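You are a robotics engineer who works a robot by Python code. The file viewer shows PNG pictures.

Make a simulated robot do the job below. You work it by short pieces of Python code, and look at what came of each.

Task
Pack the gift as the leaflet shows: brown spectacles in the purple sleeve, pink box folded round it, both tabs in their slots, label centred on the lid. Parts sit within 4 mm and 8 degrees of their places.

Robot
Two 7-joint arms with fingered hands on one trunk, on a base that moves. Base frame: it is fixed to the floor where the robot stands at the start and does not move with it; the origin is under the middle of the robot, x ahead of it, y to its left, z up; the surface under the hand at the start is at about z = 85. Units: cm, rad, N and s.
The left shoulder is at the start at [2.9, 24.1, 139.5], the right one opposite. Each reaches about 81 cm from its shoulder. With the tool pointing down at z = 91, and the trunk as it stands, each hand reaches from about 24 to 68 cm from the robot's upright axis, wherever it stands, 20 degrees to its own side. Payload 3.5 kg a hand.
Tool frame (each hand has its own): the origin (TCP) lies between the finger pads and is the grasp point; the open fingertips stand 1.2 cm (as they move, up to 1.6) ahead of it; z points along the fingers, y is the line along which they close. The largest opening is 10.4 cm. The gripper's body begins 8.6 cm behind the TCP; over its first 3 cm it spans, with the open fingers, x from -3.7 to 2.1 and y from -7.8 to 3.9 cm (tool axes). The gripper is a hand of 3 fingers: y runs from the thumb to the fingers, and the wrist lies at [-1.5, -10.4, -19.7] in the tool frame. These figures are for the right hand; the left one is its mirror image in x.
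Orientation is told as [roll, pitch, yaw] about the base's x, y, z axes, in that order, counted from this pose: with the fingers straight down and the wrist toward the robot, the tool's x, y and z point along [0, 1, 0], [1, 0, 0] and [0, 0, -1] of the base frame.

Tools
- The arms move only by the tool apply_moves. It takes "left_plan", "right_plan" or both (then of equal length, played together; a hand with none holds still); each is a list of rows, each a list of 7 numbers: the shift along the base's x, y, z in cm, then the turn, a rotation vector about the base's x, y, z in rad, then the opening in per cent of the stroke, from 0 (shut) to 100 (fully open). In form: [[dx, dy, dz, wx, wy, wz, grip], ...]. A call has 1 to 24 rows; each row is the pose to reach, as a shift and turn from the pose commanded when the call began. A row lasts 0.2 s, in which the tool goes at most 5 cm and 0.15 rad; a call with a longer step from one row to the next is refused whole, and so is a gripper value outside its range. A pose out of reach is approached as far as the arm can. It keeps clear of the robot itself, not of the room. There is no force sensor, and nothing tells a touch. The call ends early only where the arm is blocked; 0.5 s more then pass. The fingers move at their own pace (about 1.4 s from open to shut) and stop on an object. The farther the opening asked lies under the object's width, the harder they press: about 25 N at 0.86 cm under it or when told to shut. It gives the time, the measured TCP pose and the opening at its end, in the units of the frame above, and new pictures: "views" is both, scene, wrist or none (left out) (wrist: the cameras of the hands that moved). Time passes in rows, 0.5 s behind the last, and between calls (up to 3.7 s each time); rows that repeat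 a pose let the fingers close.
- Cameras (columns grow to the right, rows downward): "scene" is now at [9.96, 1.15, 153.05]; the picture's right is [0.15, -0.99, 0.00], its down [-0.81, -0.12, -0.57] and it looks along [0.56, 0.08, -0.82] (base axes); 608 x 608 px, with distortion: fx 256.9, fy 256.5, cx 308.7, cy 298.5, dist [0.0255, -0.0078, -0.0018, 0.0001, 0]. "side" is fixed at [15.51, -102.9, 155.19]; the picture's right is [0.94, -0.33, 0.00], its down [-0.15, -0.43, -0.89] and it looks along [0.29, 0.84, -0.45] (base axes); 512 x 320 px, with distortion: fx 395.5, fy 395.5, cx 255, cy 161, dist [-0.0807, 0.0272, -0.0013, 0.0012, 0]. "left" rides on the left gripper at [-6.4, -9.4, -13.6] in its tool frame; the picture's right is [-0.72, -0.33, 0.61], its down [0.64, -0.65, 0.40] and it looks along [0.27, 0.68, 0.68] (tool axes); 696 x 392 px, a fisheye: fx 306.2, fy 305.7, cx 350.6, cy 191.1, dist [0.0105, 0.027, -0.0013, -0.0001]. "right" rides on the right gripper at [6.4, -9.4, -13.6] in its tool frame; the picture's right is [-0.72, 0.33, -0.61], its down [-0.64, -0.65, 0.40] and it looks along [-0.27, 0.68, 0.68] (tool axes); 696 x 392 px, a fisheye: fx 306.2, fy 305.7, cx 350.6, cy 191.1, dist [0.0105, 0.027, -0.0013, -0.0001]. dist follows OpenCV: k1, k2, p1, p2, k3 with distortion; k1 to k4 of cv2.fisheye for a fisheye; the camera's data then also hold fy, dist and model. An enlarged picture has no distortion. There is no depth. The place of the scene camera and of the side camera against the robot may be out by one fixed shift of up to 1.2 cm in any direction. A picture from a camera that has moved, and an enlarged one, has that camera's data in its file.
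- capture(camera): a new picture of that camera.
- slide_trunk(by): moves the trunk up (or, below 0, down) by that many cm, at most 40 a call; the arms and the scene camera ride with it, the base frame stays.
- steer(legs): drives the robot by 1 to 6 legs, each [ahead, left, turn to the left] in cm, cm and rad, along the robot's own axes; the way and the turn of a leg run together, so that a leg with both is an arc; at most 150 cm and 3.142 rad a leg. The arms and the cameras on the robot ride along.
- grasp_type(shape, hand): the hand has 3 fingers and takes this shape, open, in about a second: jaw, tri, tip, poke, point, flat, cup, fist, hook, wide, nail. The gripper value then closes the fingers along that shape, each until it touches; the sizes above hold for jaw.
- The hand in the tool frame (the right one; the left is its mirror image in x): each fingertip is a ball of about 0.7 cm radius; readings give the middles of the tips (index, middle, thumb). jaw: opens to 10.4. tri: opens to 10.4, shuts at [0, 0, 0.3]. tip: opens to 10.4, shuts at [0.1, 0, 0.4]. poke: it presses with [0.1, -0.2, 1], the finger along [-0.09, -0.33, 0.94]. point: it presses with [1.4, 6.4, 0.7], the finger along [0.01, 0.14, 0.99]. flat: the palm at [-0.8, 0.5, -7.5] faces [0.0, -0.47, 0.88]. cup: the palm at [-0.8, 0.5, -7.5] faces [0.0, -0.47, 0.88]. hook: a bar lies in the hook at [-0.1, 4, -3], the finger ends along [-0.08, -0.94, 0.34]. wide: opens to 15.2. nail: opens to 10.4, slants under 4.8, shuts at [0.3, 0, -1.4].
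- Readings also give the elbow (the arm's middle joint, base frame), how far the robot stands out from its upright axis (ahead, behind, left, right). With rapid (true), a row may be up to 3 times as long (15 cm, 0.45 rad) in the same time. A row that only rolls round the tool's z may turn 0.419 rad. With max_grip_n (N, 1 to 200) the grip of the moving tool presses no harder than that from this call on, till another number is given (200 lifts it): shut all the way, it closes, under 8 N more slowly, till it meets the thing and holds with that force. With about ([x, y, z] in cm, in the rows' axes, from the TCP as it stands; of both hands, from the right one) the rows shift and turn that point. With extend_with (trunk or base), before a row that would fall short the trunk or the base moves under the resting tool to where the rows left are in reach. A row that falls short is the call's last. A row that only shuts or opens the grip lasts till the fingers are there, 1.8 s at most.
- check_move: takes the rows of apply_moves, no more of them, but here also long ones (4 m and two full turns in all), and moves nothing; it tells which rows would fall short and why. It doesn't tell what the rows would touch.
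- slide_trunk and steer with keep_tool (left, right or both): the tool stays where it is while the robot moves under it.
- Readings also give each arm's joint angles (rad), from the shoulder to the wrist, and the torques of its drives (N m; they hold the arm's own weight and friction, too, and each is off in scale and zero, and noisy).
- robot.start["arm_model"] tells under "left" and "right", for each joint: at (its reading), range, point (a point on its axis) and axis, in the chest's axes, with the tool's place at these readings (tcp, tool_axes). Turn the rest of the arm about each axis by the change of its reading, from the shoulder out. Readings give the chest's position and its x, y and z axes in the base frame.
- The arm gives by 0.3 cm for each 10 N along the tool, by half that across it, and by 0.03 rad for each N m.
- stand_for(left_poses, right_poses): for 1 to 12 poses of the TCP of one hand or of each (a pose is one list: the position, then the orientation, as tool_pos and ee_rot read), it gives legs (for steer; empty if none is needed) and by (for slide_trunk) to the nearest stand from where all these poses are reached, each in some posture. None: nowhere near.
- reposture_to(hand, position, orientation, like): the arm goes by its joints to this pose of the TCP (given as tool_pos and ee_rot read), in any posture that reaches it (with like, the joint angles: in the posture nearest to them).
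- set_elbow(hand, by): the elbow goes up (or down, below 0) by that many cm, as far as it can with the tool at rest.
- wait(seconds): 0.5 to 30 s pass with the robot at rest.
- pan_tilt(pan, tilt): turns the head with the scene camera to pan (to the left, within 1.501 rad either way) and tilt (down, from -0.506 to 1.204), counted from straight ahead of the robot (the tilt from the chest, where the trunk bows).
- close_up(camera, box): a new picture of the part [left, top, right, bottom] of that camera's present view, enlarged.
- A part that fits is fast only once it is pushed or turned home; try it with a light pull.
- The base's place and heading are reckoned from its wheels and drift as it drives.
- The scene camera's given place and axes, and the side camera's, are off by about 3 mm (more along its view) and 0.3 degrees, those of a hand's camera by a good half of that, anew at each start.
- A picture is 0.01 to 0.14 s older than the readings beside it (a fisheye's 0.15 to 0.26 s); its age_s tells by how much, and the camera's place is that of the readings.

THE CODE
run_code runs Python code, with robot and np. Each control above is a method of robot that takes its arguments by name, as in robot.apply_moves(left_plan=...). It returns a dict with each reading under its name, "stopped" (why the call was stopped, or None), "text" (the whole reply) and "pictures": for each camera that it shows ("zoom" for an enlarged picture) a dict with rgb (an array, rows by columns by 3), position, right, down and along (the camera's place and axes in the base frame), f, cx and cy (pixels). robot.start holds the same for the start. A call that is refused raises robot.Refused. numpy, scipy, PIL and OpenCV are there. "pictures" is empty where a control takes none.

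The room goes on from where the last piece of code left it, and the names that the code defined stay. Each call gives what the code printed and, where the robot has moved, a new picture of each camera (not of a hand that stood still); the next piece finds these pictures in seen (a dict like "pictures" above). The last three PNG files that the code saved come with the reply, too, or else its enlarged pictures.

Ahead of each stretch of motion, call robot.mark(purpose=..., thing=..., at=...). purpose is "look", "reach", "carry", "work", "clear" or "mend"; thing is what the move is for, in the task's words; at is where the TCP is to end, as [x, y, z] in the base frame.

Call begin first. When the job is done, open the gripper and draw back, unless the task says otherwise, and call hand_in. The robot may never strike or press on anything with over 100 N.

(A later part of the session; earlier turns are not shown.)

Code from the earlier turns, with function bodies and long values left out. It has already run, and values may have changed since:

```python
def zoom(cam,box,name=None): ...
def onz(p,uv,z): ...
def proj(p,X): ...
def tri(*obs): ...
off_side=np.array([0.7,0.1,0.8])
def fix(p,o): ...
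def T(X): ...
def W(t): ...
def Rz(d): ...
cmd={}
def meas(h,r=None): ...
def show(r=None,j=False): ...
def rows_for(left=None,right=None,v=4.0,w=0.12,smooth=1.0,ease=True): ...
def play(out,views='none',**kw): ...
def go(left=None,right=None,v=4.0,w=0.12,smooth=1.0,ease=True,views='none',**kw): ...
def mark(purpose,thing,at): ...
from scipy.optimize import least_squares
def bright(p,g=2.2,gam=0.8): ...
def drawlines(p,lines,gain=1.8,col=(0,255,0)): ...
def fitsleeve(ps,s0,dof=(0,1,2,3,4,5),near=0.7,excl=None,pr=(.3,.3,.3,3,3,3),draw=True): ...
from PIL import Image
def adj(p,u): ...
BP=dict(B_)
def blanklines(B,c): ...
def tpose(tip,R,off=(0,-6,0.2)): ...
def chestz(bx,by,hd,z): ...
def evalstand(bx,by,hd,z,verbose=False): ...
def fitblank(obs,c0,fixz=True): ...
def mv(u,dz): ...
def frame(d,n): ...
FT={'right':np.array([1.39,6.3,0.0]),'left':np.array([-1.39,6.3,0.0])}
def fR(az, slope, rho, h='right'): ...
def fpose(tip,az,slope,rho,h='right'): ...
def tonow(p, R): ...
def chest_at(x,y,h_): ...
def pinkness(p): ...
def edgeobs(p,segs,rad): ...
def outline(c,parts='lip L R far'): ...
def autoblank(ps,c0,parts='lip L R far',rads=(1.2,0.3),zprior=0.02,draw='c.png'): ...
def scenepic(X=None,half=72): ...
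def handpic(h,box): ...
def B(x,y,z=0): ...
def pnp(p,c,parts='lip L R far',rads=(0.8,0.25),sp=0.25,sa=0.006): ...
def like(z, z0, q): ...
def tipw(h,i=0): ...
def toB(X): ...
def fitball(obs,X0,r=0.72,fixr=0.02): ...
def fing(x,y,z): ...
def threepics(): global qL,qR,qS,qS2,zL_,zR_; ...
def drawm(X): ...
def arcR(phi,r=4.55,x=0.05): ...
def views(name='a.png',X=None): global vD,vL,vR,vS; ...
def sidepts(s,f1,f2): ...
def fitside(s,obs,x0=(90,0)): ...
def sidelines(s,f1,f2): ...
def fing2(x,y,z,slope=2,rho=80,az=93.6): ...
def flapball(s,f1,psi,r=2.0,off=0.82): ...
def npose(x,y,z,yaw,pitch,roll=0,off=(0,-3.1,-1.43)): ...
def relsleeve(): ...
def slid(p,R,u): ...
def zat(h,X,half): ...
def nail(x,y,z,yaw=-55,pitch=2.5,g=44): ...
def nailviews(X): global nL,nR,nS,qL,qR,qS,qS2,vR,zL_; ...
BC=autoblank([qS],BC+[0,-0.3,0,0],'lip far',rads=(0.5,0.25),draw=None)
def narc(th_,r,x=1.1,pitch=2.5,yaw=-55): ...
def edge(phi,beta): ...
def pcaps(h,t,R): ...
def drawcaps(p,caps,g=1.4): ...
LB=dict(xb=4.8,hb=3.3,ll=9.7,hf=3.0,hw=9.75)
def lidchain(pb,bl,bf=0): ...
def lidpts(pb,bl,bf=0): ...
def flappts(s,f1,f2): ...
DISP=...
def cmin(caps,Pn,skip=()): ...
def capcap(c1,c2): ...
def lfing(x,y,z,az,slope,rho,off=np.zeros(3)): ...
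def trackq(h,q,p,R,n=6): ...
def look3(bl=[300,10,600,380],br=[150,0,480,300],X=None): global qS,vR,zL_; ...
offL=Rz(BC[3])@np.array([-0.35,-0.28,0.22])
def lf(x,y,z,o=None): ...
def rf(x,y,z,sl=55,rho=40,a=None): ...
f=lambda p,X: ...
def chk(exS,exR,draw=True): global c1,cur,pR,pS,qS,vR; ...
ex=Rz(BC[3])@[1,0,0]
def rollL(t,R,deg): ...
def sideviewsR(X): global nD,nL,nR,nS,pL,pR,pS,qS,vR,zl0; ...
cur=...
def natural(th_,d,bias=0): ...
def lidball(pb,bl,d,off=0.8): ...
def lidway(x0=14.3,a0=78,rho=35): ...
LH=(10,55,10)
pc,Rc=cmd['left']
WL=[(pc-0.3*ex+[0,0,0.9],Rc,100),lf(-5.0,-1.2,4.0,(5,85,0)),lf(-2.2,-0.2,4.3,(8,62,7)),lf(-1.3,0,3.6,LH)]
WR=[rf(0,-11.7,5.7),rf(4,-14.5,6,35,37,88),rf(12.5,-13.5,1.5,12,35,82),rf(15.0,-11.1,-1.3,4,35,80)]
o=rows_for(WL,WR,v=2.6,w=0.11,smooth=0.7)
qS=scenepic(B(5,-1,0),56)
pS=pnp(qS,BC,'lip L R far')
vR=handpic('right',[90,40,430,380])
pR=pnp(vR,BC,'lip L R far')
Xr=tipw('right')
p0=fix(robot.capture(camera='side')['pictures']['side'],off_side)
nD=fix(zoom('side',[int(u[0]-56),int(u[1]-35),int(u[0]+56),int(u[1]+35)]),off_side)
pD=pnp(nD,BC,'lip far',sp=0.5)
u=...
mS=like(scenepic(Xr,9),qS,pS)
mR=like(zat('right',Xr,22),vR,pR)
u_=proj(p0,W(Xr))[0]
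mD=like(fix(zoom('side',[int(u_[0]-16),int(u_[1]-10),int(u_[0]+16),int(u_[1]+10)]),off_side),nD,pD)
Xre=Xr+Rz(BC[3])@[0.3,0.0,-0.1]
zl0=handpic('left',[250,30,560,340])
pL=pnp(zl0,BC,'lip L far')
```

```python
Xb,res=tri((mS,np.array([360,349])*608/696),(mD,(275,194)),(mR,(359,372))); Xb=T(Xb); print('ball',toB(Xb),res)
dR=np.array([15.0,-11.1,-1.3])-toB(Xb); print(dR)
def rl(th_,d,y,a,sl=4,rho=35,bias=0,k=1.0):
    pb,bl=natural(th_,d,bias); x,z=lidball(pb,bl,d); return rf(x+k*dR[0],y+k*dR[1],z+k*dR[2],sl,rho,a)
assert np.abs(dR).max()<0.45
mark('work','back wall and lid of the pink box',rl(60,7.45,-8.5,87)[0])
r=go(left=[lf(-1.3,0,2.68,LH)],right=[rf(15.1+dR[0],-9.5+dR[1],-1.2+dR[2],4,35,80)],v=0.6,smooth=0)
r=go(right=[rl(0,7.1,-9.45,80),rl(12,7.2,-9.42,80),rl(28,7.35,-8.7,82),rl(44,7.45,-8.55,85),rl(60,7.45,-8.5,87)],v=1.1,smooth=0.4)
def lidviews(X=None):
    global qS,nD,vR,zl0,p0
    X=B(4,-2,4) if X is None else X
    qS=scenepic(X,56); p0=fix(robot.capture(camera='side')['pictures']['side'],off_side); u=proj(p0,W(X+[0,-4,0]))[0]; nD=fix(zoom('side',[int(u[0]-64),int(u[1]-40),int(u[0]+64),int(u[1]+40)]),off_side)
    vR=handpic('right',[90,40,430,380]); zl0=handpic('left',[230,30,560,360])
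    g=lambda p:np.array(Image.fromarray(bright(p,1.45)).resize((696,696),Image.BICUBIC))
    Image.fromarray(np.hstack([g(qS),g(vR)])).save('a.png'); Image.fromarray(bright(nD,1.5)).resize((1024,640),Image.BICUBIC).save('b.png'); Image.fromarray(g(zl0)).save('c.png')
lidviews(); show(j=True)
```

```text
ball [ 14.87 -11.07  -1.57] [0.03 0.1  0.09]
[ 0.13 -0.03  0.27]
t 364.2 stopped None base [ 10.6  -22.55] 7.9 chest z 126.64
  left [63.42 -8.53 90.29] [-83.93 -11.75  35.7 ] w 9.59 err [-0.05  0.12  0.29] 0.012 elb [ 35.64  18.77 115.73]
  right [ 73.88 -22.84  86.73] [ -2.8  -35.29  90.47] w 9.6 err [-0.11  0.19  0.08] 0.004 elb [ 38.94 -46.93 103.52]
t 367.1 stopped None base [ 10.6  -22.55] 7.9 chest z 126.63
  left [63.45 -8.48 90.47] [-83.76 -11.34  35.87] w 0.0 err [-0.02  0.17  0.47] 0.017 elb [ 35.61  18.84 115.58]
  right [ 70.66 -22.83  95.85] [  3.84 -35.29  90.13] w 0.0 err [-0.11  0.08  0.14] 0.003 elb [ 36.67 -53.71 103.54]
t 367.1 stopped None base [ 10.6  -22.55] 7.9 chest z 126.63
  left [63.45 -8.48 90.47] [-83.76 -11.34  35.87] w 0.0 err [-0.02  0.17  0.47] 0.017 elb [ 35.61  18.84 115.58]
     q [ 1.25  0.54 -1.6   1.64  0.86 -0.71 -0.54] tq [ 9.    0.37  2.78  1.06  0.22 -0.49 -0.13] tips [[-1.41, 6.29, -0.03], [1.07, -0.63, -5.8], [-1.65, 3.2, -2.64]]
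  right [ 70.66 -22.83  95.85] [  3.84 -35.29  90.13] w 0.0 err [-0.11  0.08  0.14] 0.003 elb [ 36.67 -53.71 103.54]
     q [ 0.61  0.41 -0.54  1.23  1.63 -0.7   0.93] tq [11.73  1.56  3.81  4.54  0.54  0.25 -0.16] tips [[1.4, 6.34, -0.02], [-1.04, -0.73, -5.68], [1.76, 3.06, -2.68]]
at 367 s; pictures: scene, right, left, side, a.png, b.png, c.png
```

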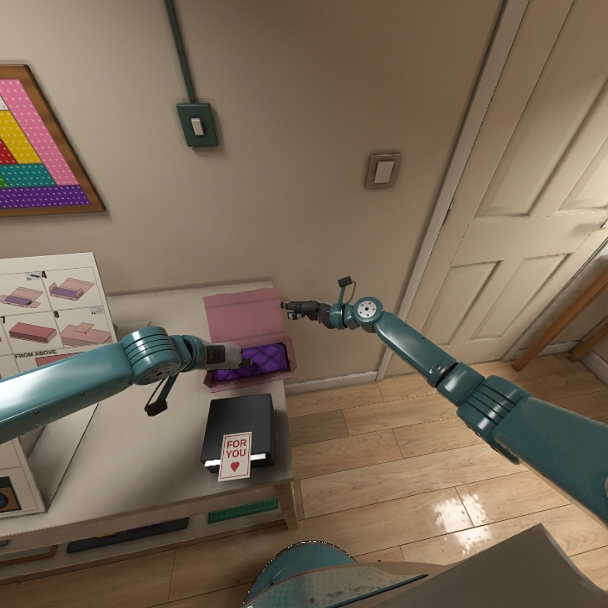

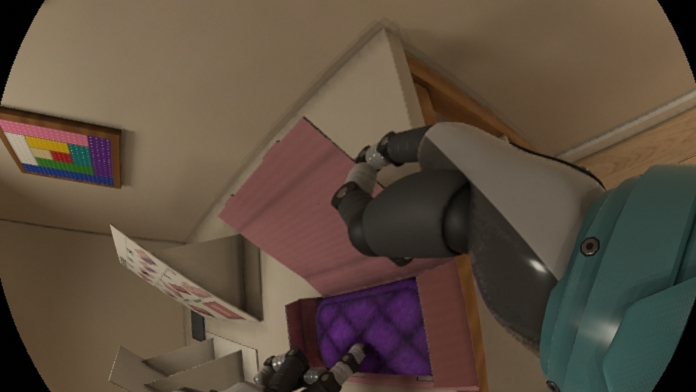

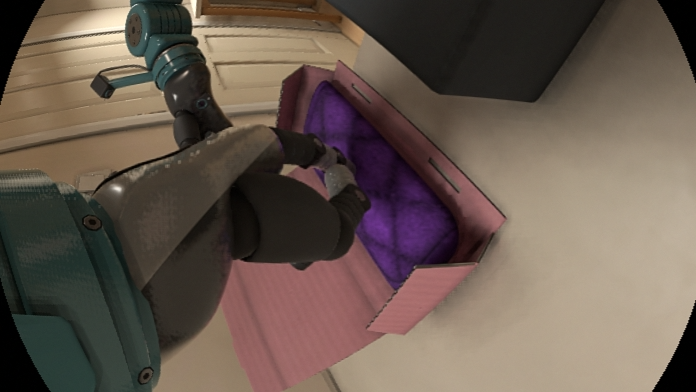

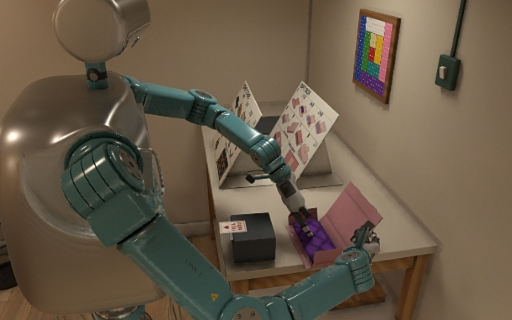

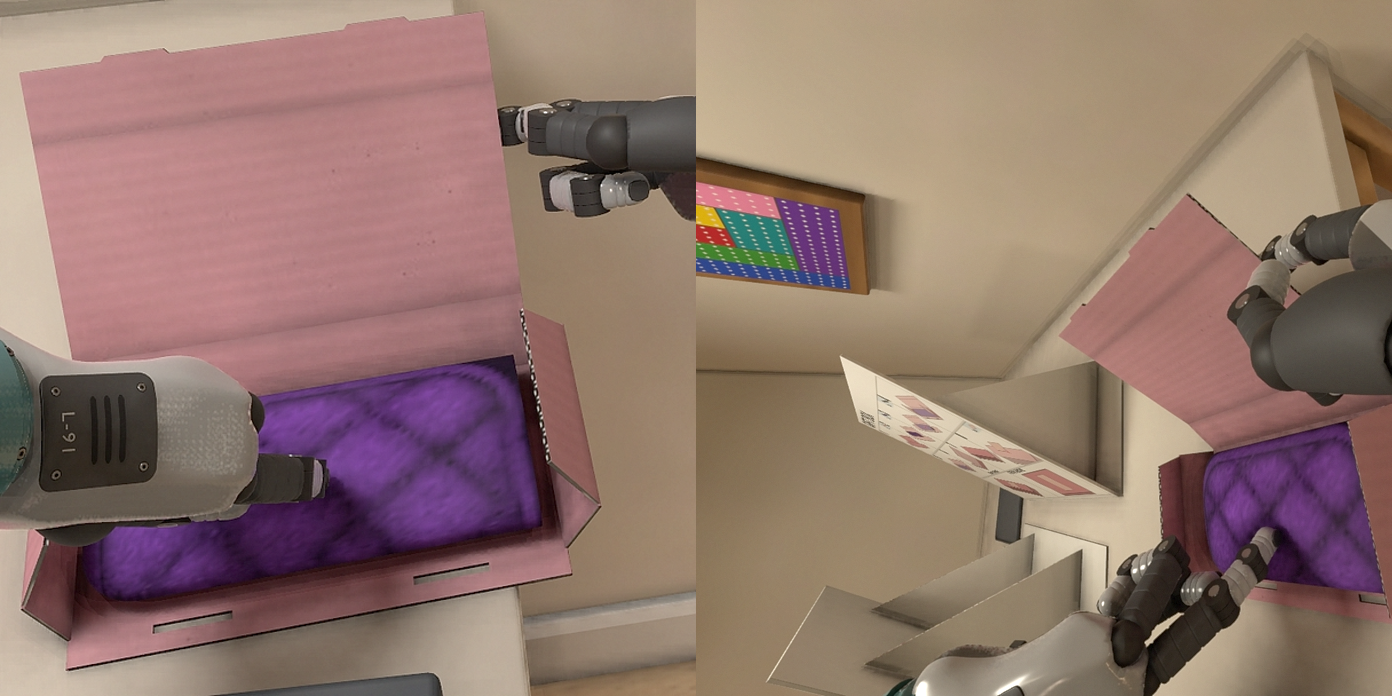

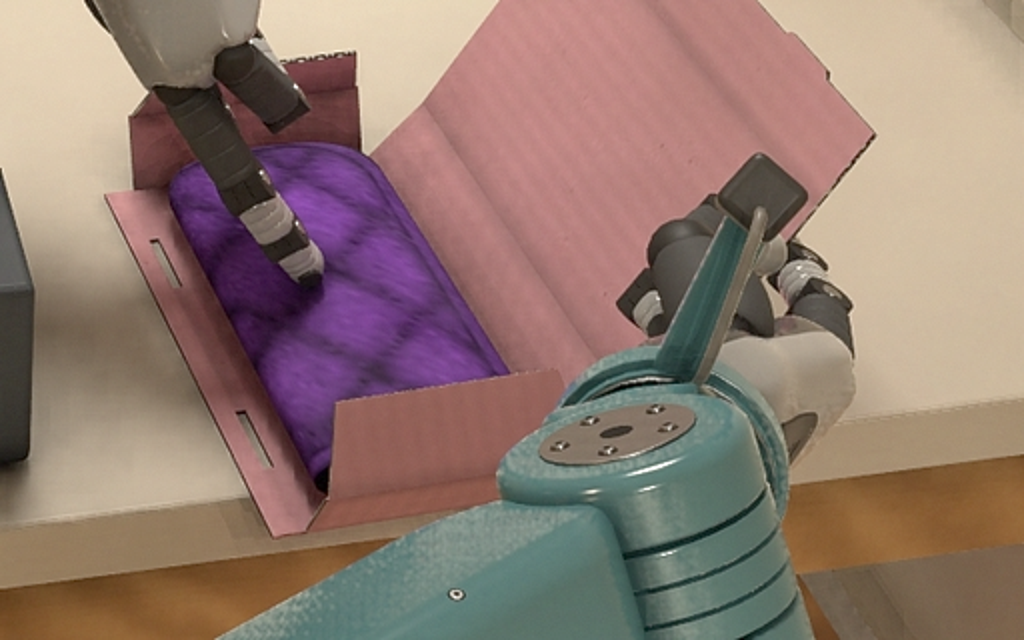

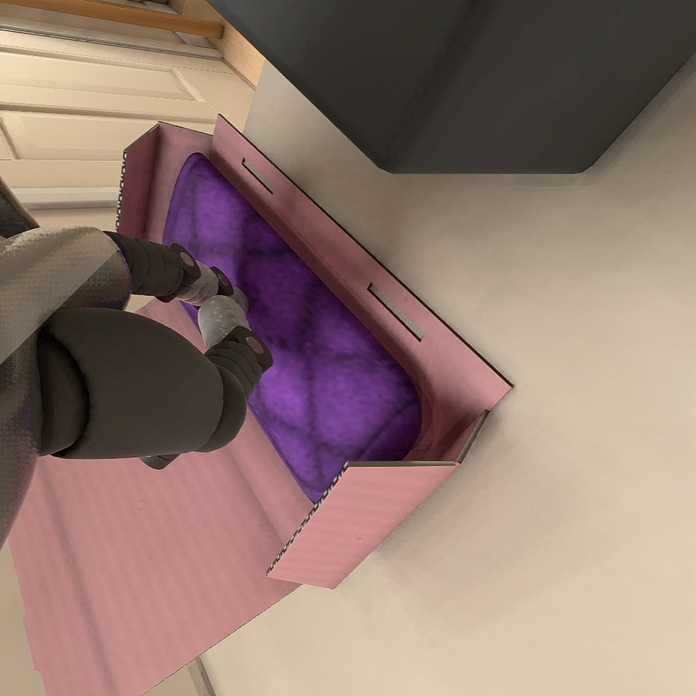

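```python
cur=fitsleeve([pS,pL],cur,dof=(0,1,5),near=0.5,excl=[[(0,260,305,440)],[(0,240,255,510),(295,484,470,630)]],draw=False); relsleeve()
dS=(scenepic(B(5,-1,0),56),); 
def boxpts(pb,bl,bf,dx=0,dy=0,dyaw=0,L=None):
    L=L or LB; a=np.radians([pb,pb+bl,pb+bl+bf]); P=[np.array([L['xb'],-0.09])]
    for l,an in zip((L['hb'],L['ll'],L['hf']),a): P.append(P[-1]+l*np.array([np.cos(an),np.sin(an)]))
    d={}
    for s,n in((1,'L'),(-1,'R')):
        for k,p in zip(('b','l','f','e'),P): d[k+n]=(p[0],s*L['hw'],p[1])
        d['lip'+n]=(-BP['lip'],s*L['hw'],-0.09)
    return {k:B(*(Rz(dyaw)@np.array(v)+[dx,dy,0])) for k,v in d.items()}
def boxlines(*a,**k):
    d=boxpts(*a,**k); return [[d[k] for k in('lipL','bL','lL','fL','eL','eR','fR','lR','bR','lipR','lipL')],[d['lL'],d['lR']],[d['fL'],d['fR']]]
LB['hw']=9.72
obs=[(qS,{'eL':(20,72),'eR':(484,12),'lipL':(67,669),'lipR':(571,574)},608/696),(nD,{'eR':(875,135),'lL':(423,105),'lipL':(104,195),'lipR':(275,537)},0.5),(vR,{'eR':(492,195),'eL':(364,336),'lL':(490,420)},1),(zl0,{'lipL':(513,386),'lipR':(219,115)},1)]
def fitbox(obs,x0,free=('pb','bl'),camsig=(0.15,0.004),verbose=True):
    base=dict(pb=0,bl=0,bf=0,dx=0,dy=0,dyaw=0); base.update(x0); L0=dict(LB); n=len(free)
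    def un(u):
        v=dict(base); L=dict(L0)
        for k,x in zip(free,u): (L if k in L0 else v)[k]=x
        return v,L,[adj(p,u[n+6*i:n+6*i+6]) for i,(p,_,_) in enumerate(obs)]
    def F(u):
        v,L,ps=un(u); d=boxpts(L=L,**v); o=[]
        for p,(_,ob,sc) in zip(ps,obs):
            X=W(np.array([d[k] for k in ob])); o.append(((proj(p,X)-np.array(list(ob.values()))*sc)*np.linalg.norm(X-p['position'],axis=1)[:,None]/p['f']/0.06).ravel())
        return np.concatenate(o+[(u[n:].reshape(-1,6)/np.repeat(camsig,3)).ravel()])
    s=least_squares(F,np.r_[[L0[k] if k in L0 else base[k] for k in free],np.zeros(6*len(obs))+1e-6],x_scale='jac'); v,L,ps=un(s.x)
    if verbose: print({k:round(float(x),2) for k,x in zip(free,s.x)},'res cm',(s.fun[:-6*len(obs)]*0.06).round(2))
    return v,L,ps
v,L,ps=fitbox(obs,dict(pb=35,bl=25),free=('pb','bl','bf','dx','dy','dyaw'))
v,L,ps=fitbox(obs,dict(pb=35,bl=25),free=('pb','bl','dx','dy','dyaw','hb','ll'))
```

```text
sleeve centre [ 64.75 -14.4   86.15] mouth [ 65.06 -23.35  86.2 ] yaw -88.0 elev 0.3 roll 2.0 res 0.54 mm [144, 95]
sleeve rel [ 0.09 -0.03  1.19] yaw -0.4
{'pb': 42.15, 'bl': 11.83, 'bf': 14.74, 'dx': -0.03, 'dy': 0.24, 'dyaw': 0.32} res cm [-0.06  0.09  0.04  0.    0.   -0.04  0.   -0.04 -0.02  0.03  0.08 -0.05 -0.04  0.03 -0.03 -0.02 -0.02 -0.03 -0.05 -0.07  0.07  0.09  0.01  0.02
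 -0.   -0.01]
{'pb': 42.19, 'bl': 15.27, 'dx': -0.02, 'dy': 0.24, 'dyaw': 0.33, 'hb': 3.32, 'll': 9.61} res cm [-0.06  0.09  0.04 -0.    0.   -0.04  0.   -0.04 -0.02  0.03  0.09 -0.06 -0.04  0.04 -0.04 -0.01 -0.02 -0.03 -0.04 -0.06  0.06  0.08  0.01  0.02
 -0.   -0.01]
at 367 s; pictures: 1300_zoom.png
```

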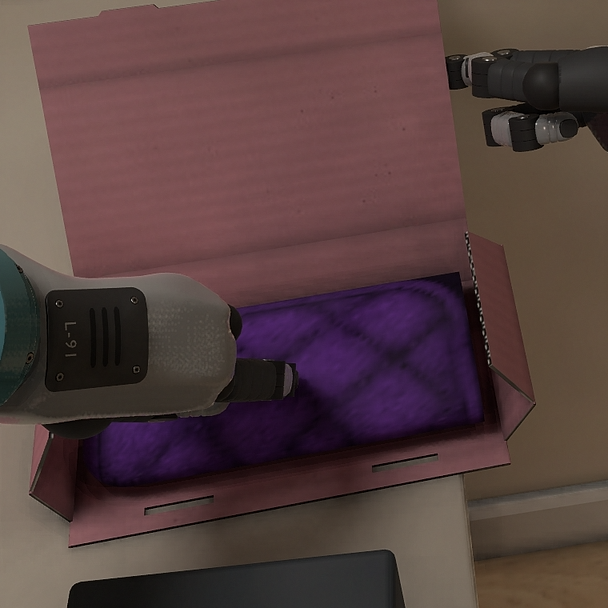

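```python
def rl2(pb,bl,d,y,a,sl=4,rho=35,k=1.0):
    x,z=lidball(pb,bl,d); return rf(x+k*dR[0],y+k*dR[1],z+k*dR[2],sl,rho,a)
WR=[rl2(48,27,7.08,-8.45,89,k=0.8),rl2(55,37,6.87,-8.4,91,k=0.7),rl2(61,47,6.68,-8.4,92,k=0.6),rl2(66,56,6.5,-8.4,92,k=0.5)]
mark('work','back wall and lid of the pink box',WR[-1][0])
r=go(right=WR,v=1.0,smooth=0.4)
lidviews(B(2,-1,5)); show(j=True)
```

```text
t 369.8 stopped None base [ 10.6  -22.55] 7.9 chest z 126.71
  left [63.41 -8.51 90.46] [-83.88 -11.34  35.87] w 0.0 err [-0.06  0.15  0.46] 0.018 elb [ 35.61  18.84 115.58]
  right [ 62.2  -23.43  96.63] [  8.89 -34.95  90.13] w 9.61 err [-0.02  0.24  0.05] 0.005 elb [ 31.96 -58.62 102.48]
t 369.8 stopped None base [ 10.6  -22.55] 7.9 chest z 126.71
  left [63.41 -8.51 90.46] [-83.88 -11.34  35.87] w 0.0 err [-0.06  0.15  0.46] 0.018 elb [ 35.61  18.84 115.58]
     q [ 1.25  0.54 -1.6   1.64  0.86 -0.71 -0.54] tq [ 9.46  0.97  2.9   1.13  0.17 -0.43 -0.15] tips [[-1.41, 6.29, -0.03], [1.07, -0.63, -5.8], [-1.65, 3.2, -2.64]]
  right [ 62.2  -23.43  96.63] [  8.89 -34.95  90.13] w 9.61 err [-0.02  0.24  0.05] 0.005 elb [ 31.96 -58.62 102.48]
     q [ 0.41  0.57 -0.54  1.61  1.58 -0.68  1.05] tq [ 7.48  3.08  2.87  3.73  0.33 -0.2  -0.12] tips [[1.51, 6.48, -0.08], [-1.04, -0.73, -5.68], [1.76, 3.06, -2.68]]
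at 370 s; pictures: scene, right, side, a.png, b.png, c.png
```

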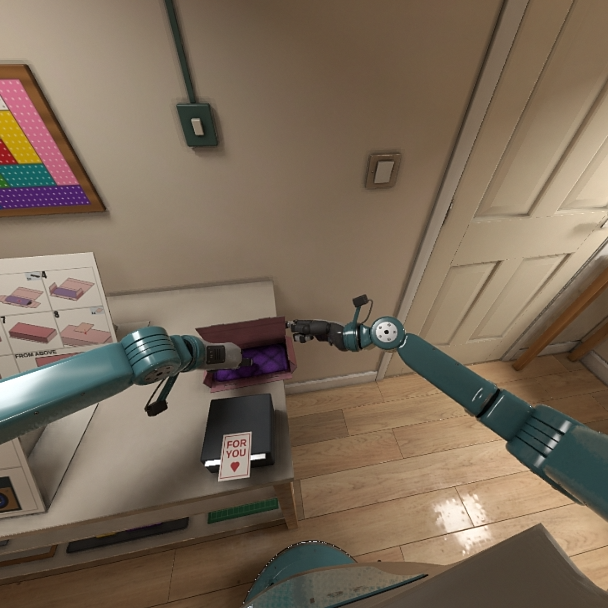

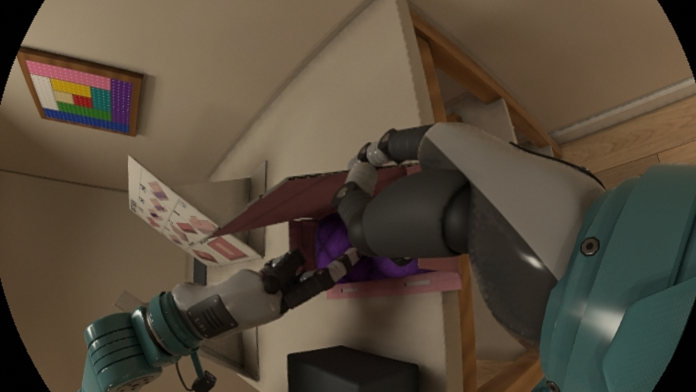

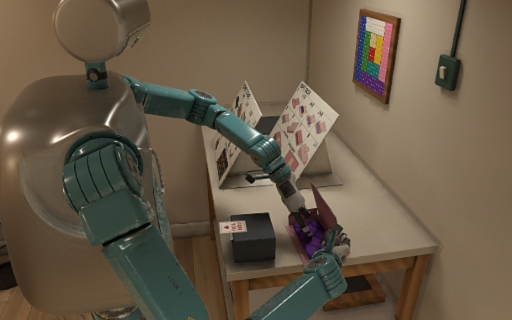

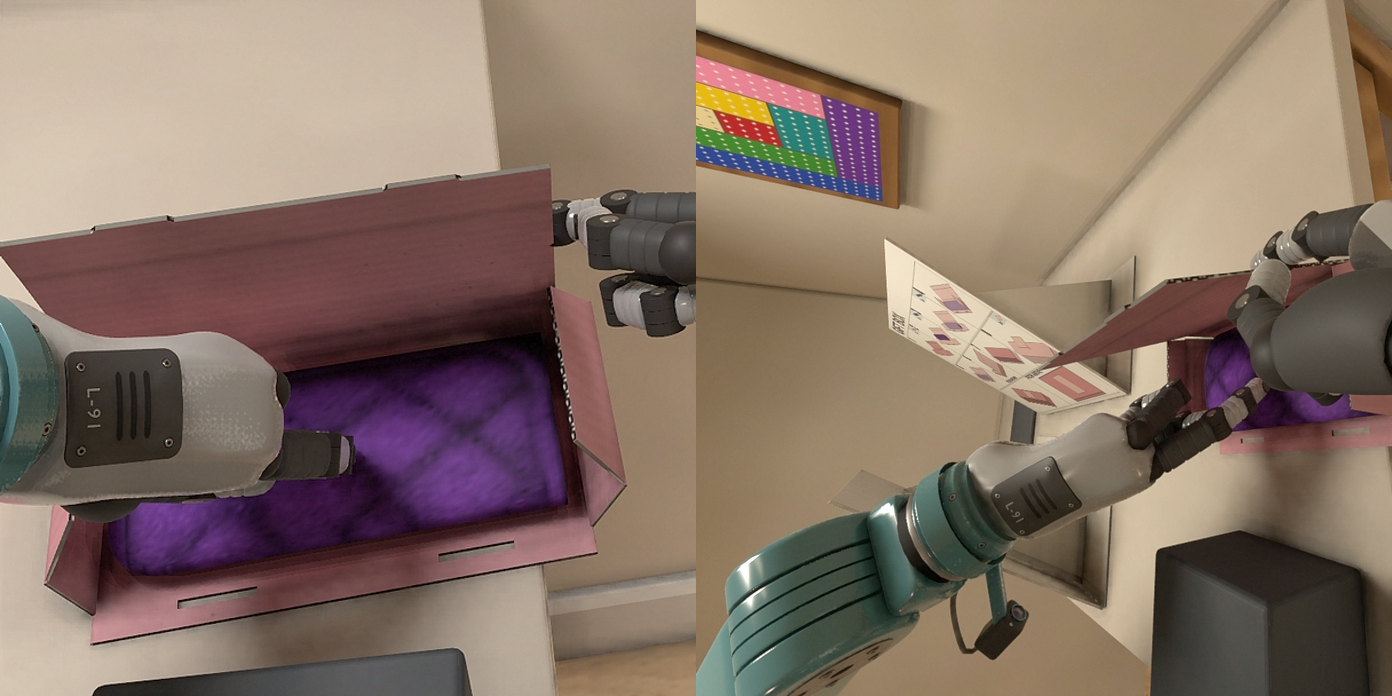

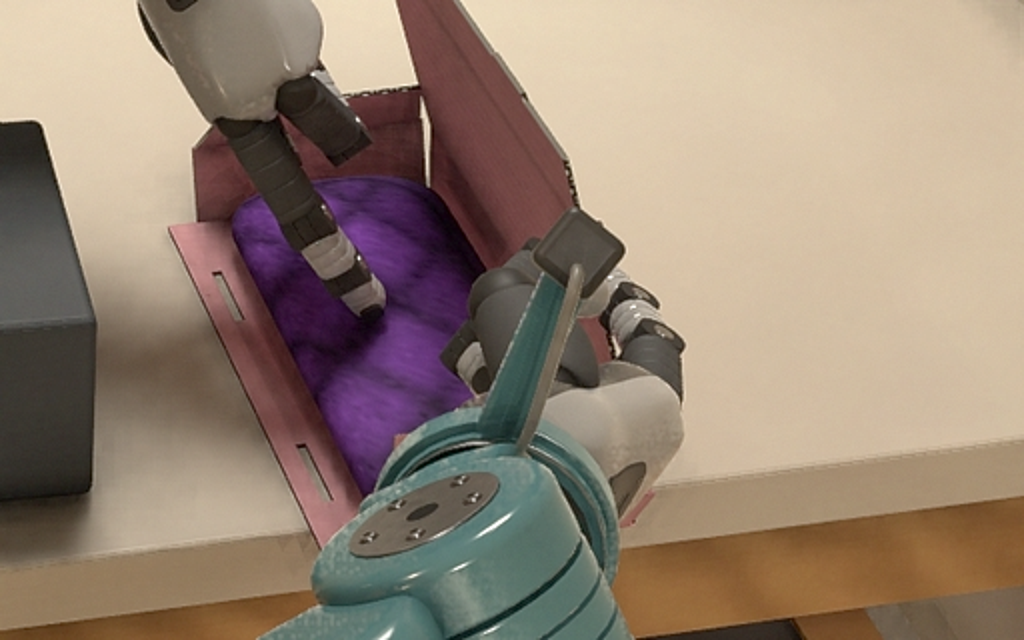

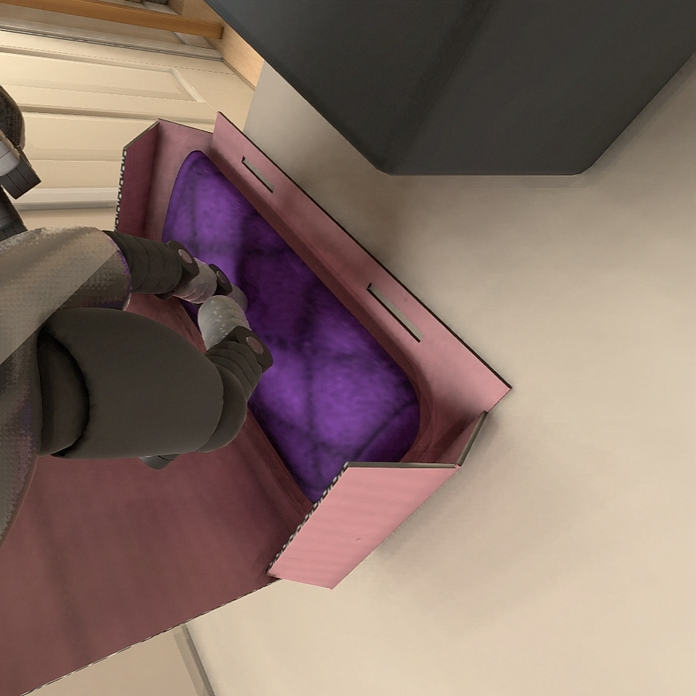

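```python
obs=[(qS,{'eR':(551,168),'lipL':(91,643),'lipR':(597,553)},608/696),(nD,{'eR':(567,162),'lL':(433,130),'lipL':(168,226)},0.5),(vR,{'eR':(471,281),'eL':(362,366),'lipL':(523,454)},1),(zl0,{'lipL':(510,388),'lipR':(218,113)},1)]
v,L,ps=fitbox(obs,dict(pb=80,bl=35),free=('pb','bl','dx','dy','dyaw'))
a_=scenepic(B(4,-9.7,4.5),9); b_=zat('left',B(4,9.5,4.5),40)
u=proj(p0,W(B(4.3,9.5,4)))[0]; c_=fix(zoom('side',[int(u[0]-24),int(u[1]-15),int(u[0]+24),int(u[1]+15)]),off_side)
for p,n in zip((a_,b_,c_),'abc'): Image.fromarray(bright(p,1.9)).save(n+'.png')
```

```text
{'pb': 85.12, 'bl': 23.45, 'dx': 0.11, 'dy': 0.72, 'dyaw': -0.27} res cm [-0.08 -0.05  0.07  0.03 -0.04  0.02 -0.05  0.03  0.19 -0.18 -0.15  0.14  0.23  0.06 -0.54  0.03  0.36 -0.12  0.04  0.07 -0.   -0.01]
at 370 s; pictures: a.png, b.png, c.png
```

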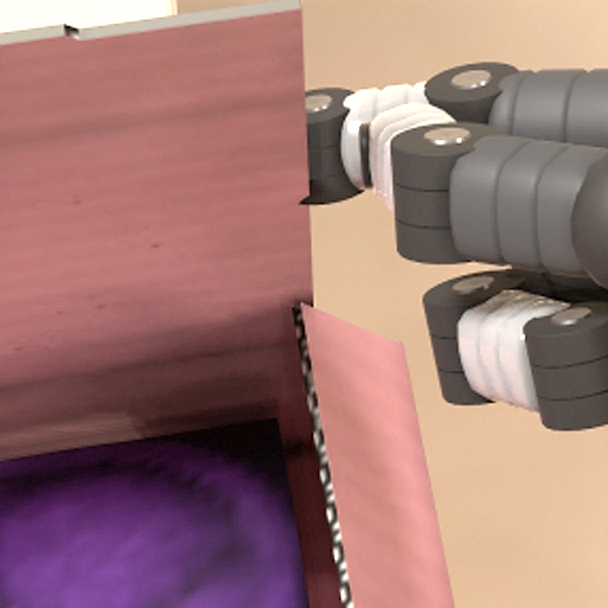

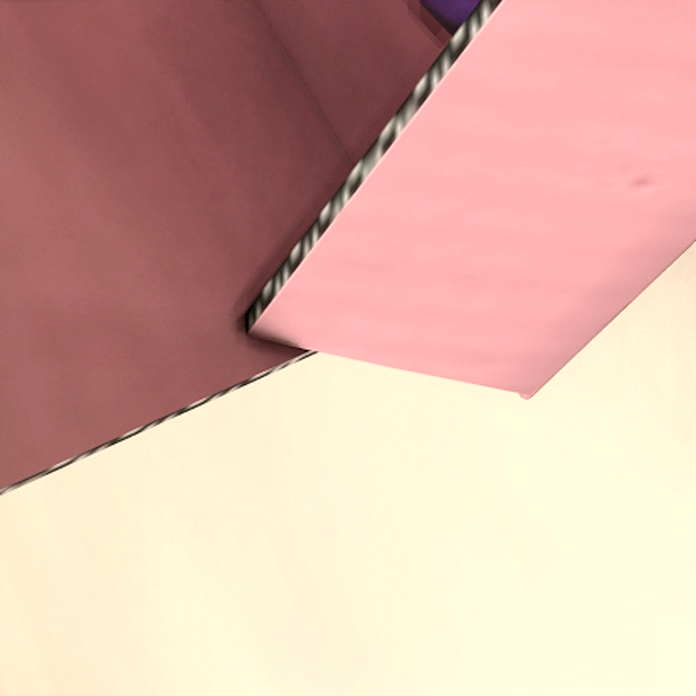

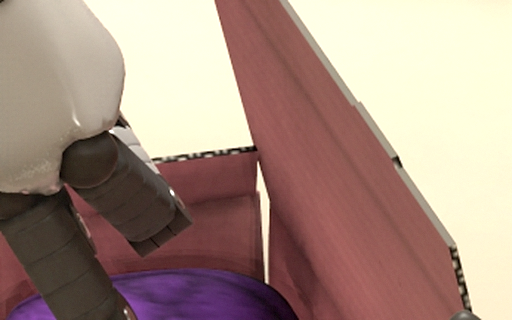

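```python
WR=[rl2(82,38,6.05,-8.4,92,k=0.5),rl2(80,51,6.05,-8.4,92,sl=8,k=0.5)]
print([toB(w_[0]+w_[1]@FT['right']).round(2) for w_ in WR],toB(tipw('right')))
print(cmin(pcaps('left',*meas('left')),lidpts(80,51)),cmin(pcaps('left',*meas('left')),lidpts(88,45)))
mark('work','lid of the pink box',WR[-1][0])
r=go(right=WR,v=0.5,smooth=0.3)
lidviews(B(1,-1,5)); show(j=True)
```

```text
[array([ 2.81, -8.57,  8.91]), array([ 1.89, -8.57,  8.34])] [ 3.32 -8.32  9.2 ]
(np.float64(0.6), 'mid1') (np.float64(-0.1), 'mid1')
t 371.5 stopped None base [ 10.6  -22.55] 7.9 chest z 126.76
  left [63.24 -8.69 90.37] [-83.99 -11.29  35.64] w 9.6 err [-0.23 -0.04  0.37] 0.020 elb [ 35.76  18.26 115.68]
  right [ 60.78 -23.49  96.14] [  6.02 -35.41  85.03] w 9.61 err [-0.06  0.05  0.13] 0.005 elb [ 31.48 -60.15 103.39]
t 371.5 stopped None base [ 10.6  -22.55] 7.9 chest z 126.76
  left [63.24 -8.69 90.37] [-83.99 -11.29  35.64] w 9.6 err [-0.23 -0.04  0.37] 0.020 elb [ 35.76  18.26 115.68]
     q [ 1.25  0.54 -1.6   1.64  0.87 -0.71 -0.54] tq [ 9.8   0.74  3.49  0.09 -0.25 -0.26 -0.13] tips [[-1.4, 6.27, -0.12], [1.07, -0.63, -5.8], [-1.65, 3.2, -2.64]]
  right [ 60.78 -23.49  96.14] [  6.02 -35.41  85.03] w 9.61 err [-0.06  0.05  0.13] 0.005 elb [ 31.48 -60.15 103.39]
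     q [ 0.41  0.62 -0.59  1.69  1.46 -0.65  1.19] tq [ 7.63  3.01  2.85  4.53  0.48 -0.05 -0.13] tips [[1.51, 6.3, -0.08], [-1.04, -0.73, -5.68], [1.76, 3.06, -2.68]]
at 371 s; pictures: scene, right, left, side, a.png, b.png, c.png
```

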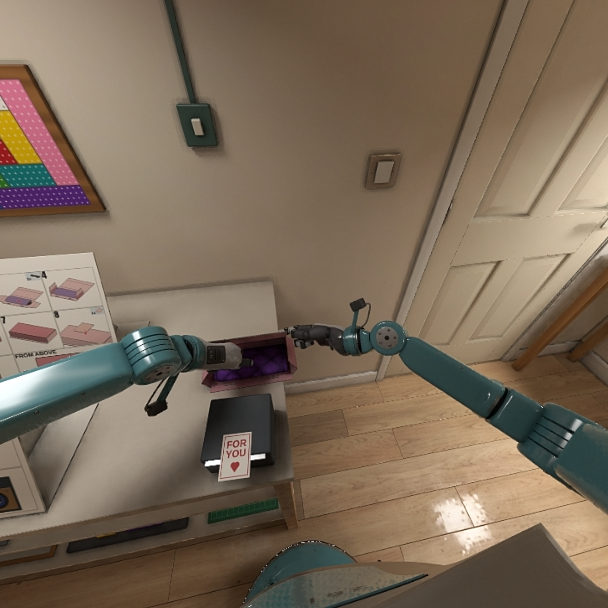

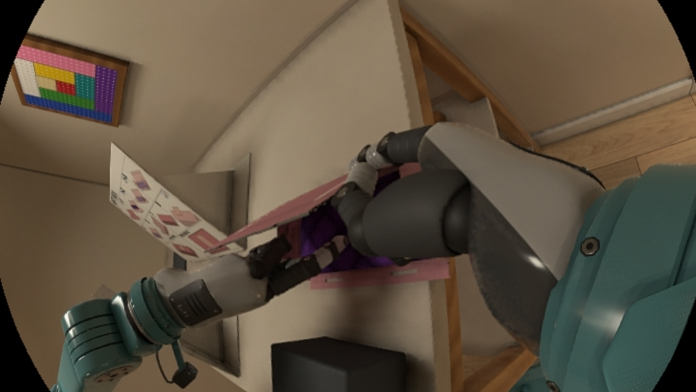

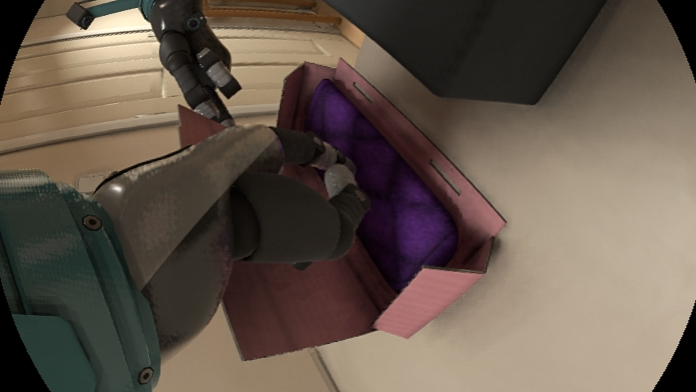

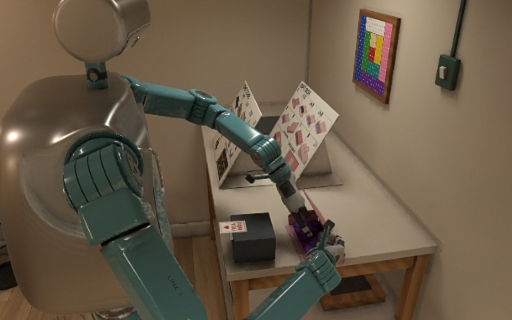

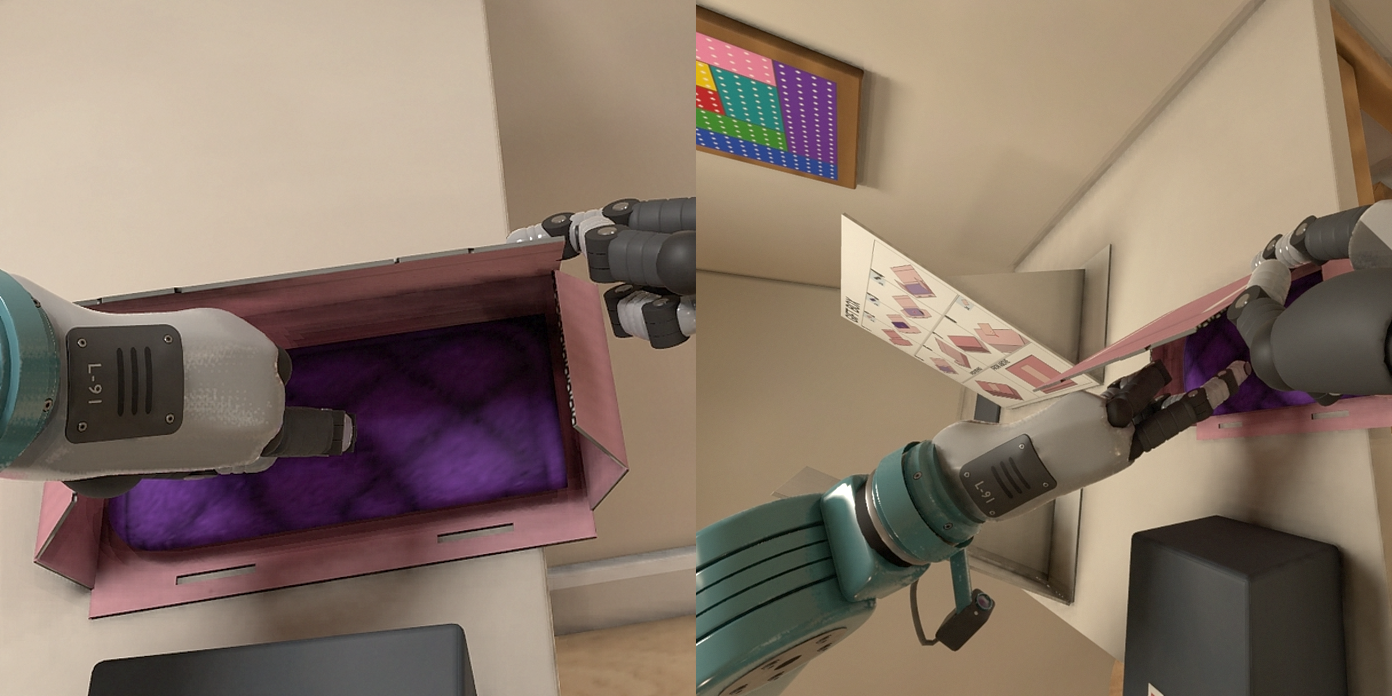

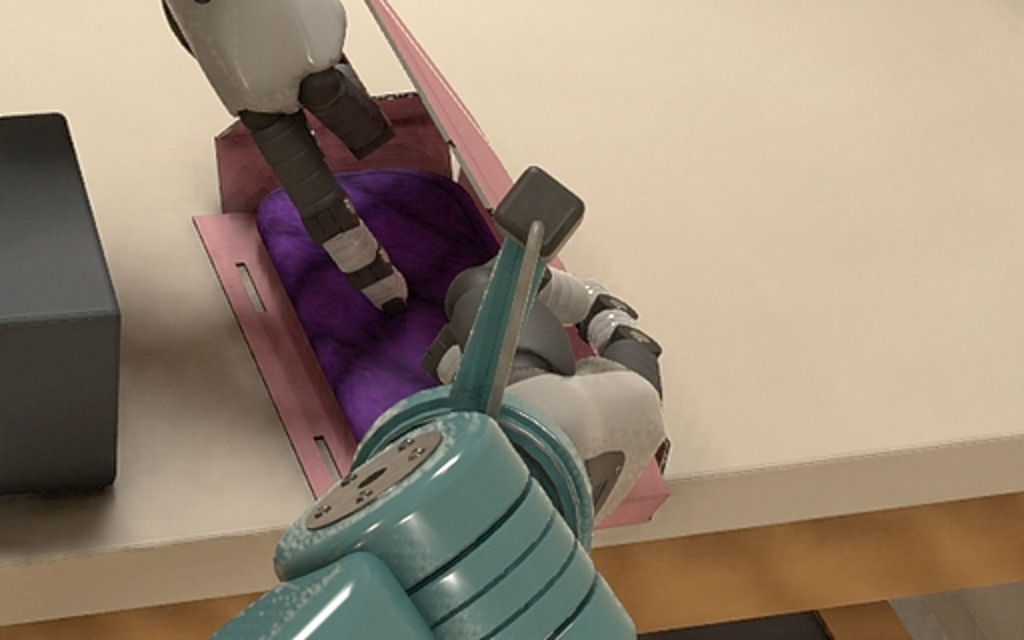

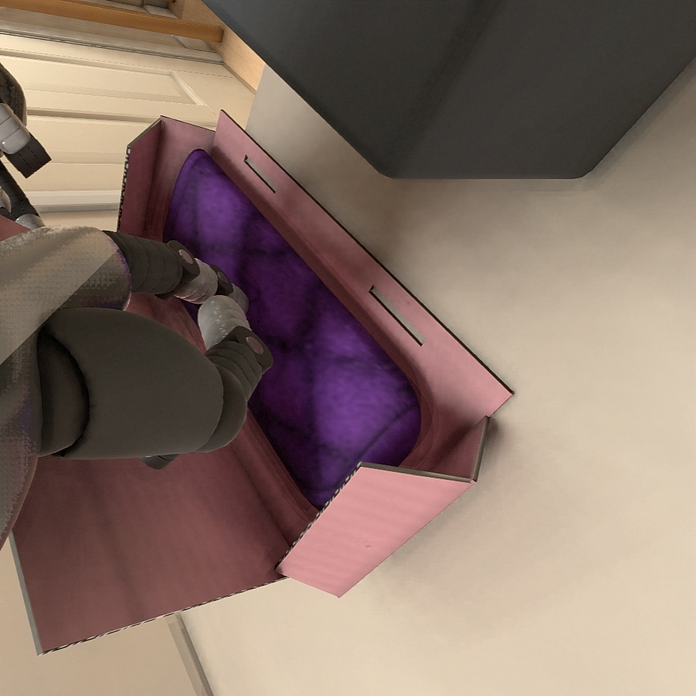

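```python
def basepts_fit(obs,x0=(0,0,0),camsig=(0.12,0.003)):
    # base pose from lip corners and slot corners
    P={'lipL':(-BP['lip'],9.72,0),'lipR':(-BP['lip'],-9.72,0)}
    for s,n in((1,'L'),(-1,'R')):
        for a,x in(('f',-BP['s0']),('b',-BP['s1'])):
            for b,y in(('i',BP['sy0']),('o',BP['sy1'])): P['s'+n+a+b]=(x,s*y,0)
    return P
c1=autoblank([qS,zl0],BC,'lip',draw='c.png')
obs=[(qS,{'eR':(564,239),'lipL':(90,618),'lipR':(596,537)},608/696),(nD,{'lL':(453,145),'lipL':(192,217)},0.5),(vR,{'eL':(364,377)},1),(zl0,{'lipL':(513,393),'lipR':(221,110),'eL':(41,654)},1)]
v,L,ps=fitbox(obs,dict(pb=80,bl=50),free=('pb','bl','dx','dy','dyaw'))
BC0=BC.copy(); BC[:]=[c1[0],c1[1],BC0[2],c1[3]]
pS=pnp(qS,BC,'lip'); pL=pnp(zl0,BC,'lip')
cur=fitsleeve([pS,pL],cur,dof=(0,1,5),near=0.5,excl=[[(0,230,320,440),(300,230,608,320)],[(0,240,280,470),(275,455,470,630)]]); relsleeve()
print(fitside(1,[(pL,{'2f':(362,464),'1f':(474,481),'1b':(339,597),'2b':(277,572)},1)],(65,55)),fitside(-1,[(pS,{'2f':(576,427),'1f':(627,468),'2b':(554,272)},608/696),(pL,{'2f':(129,145),'1f':(162,117)},1)],(60,65)))
```

```text
blank [ 64.49 -14.51  85.03   0.7 ] n [32, 35] med res 0.26 mm
{'pb': 99.02, 'bl': 22.49, 'dx': 0.11, 'dy': -0.56, 'dyaw': -2.53} res cm [ 0.04  0.08  0.01 -0.05 -0.04 -0.01 -0.01 -0.4   0.02  0.39 -0.14  0.03 -0.11  0.03  0.12 -0.04 -0.04  0.01]
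pnp n 32 shift [ 0.11  0.02 -0.2 ] rot deg [-0.16 -0.02  0.18] med 0.14 mm
pnp n 36 shift [-0.    0.01 -0.03] rot deg [ 0.1   0.01 -0.1 ] med 0.21 mm
sleeve centre [ 64.59 -14.57  86.15] mouth [ 64.65 -23.52  86.19] yaw -89.6 elev 0.3 roll 2.0 res 0.64 mm [116, 84]
sleeve rel [ 0.09 -0.06  1.19] yaw -0.3
wall 61.5 flap 66.6 res px 2.4
wall 58.9 flap 69.1 res px 2.0
[61.5  66.57] [58.93 69.1 ]
at 371 s; pictures: c.png, a.png
```

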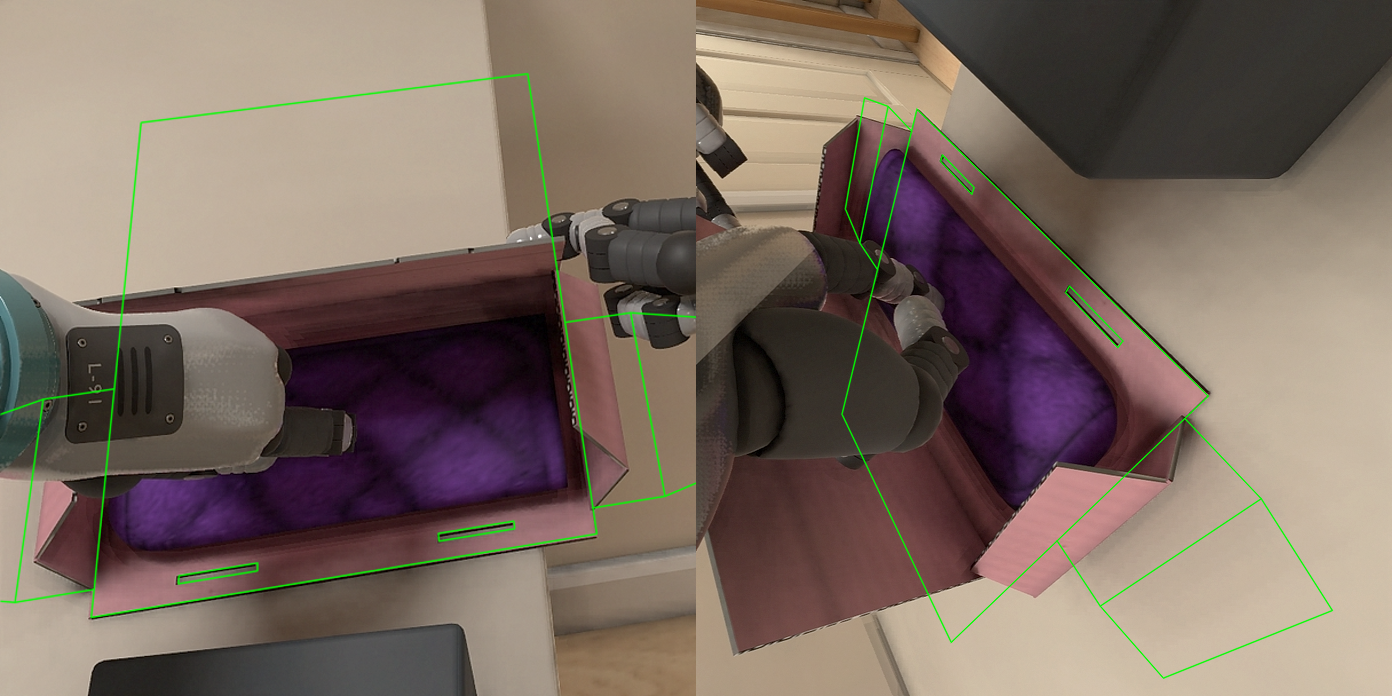

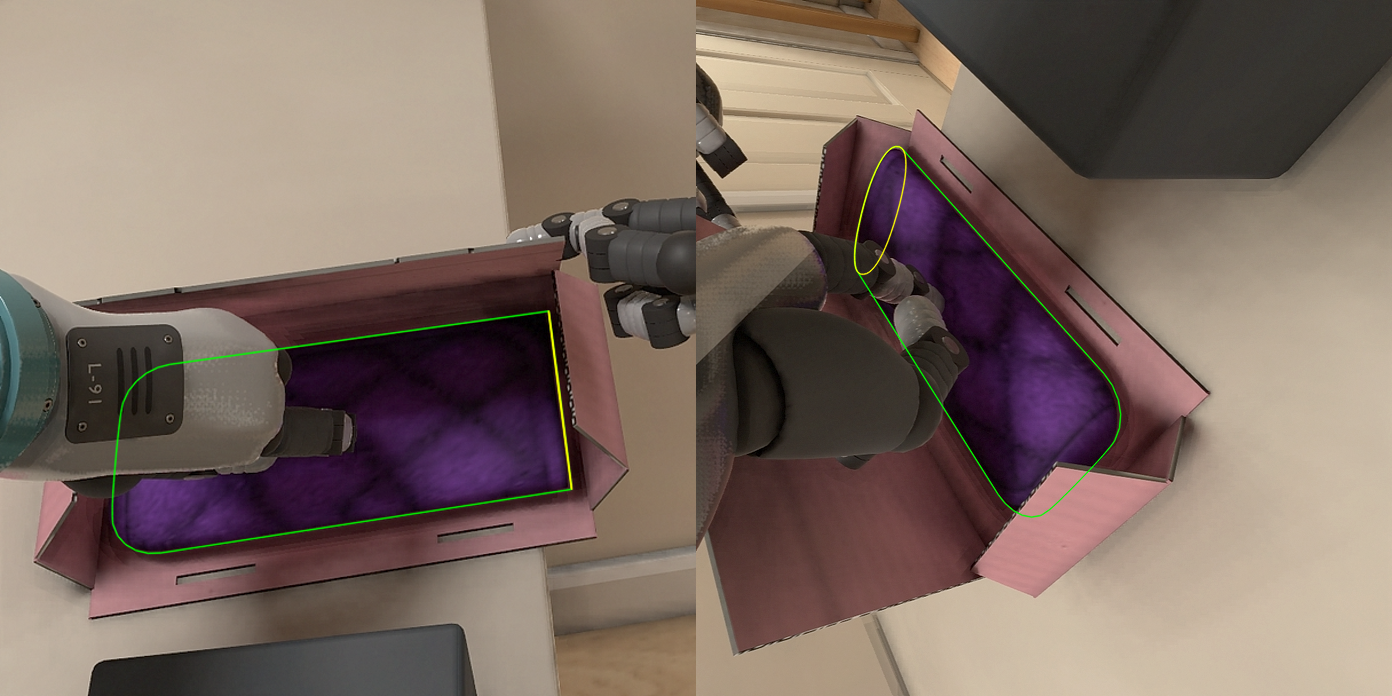

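```python
zz=like(zat('left',B(2.5,9,6),100),zl0,pL)
u=proj(p0,W(B(3.5,9.5,4)))[0]; c_=fix(zoom('side',[int(u[0]-32),int(u[1]-24),int(u[0]+32),int(u[1]+16)]),off_side)
def dl(p,g):
    q=dict(p); q['rgb']=drawlines(p,boxlines(99,22.5,0),g,(0,255,0)); return drawlines(q,boxlines(85,40,0),1.0,(0,255,255))
Image.fromarray(dl(zz,2.0)).save('a.png'); Image.fromarray(bright(c_,2.0)).resize((1024,640),Image.BICUBIC).save('b.png'); Image.fromarray(bright(zz,2.2)).save('c.png')
```

```text
at 371 s; pictures: a.png, b.png, c.png
```

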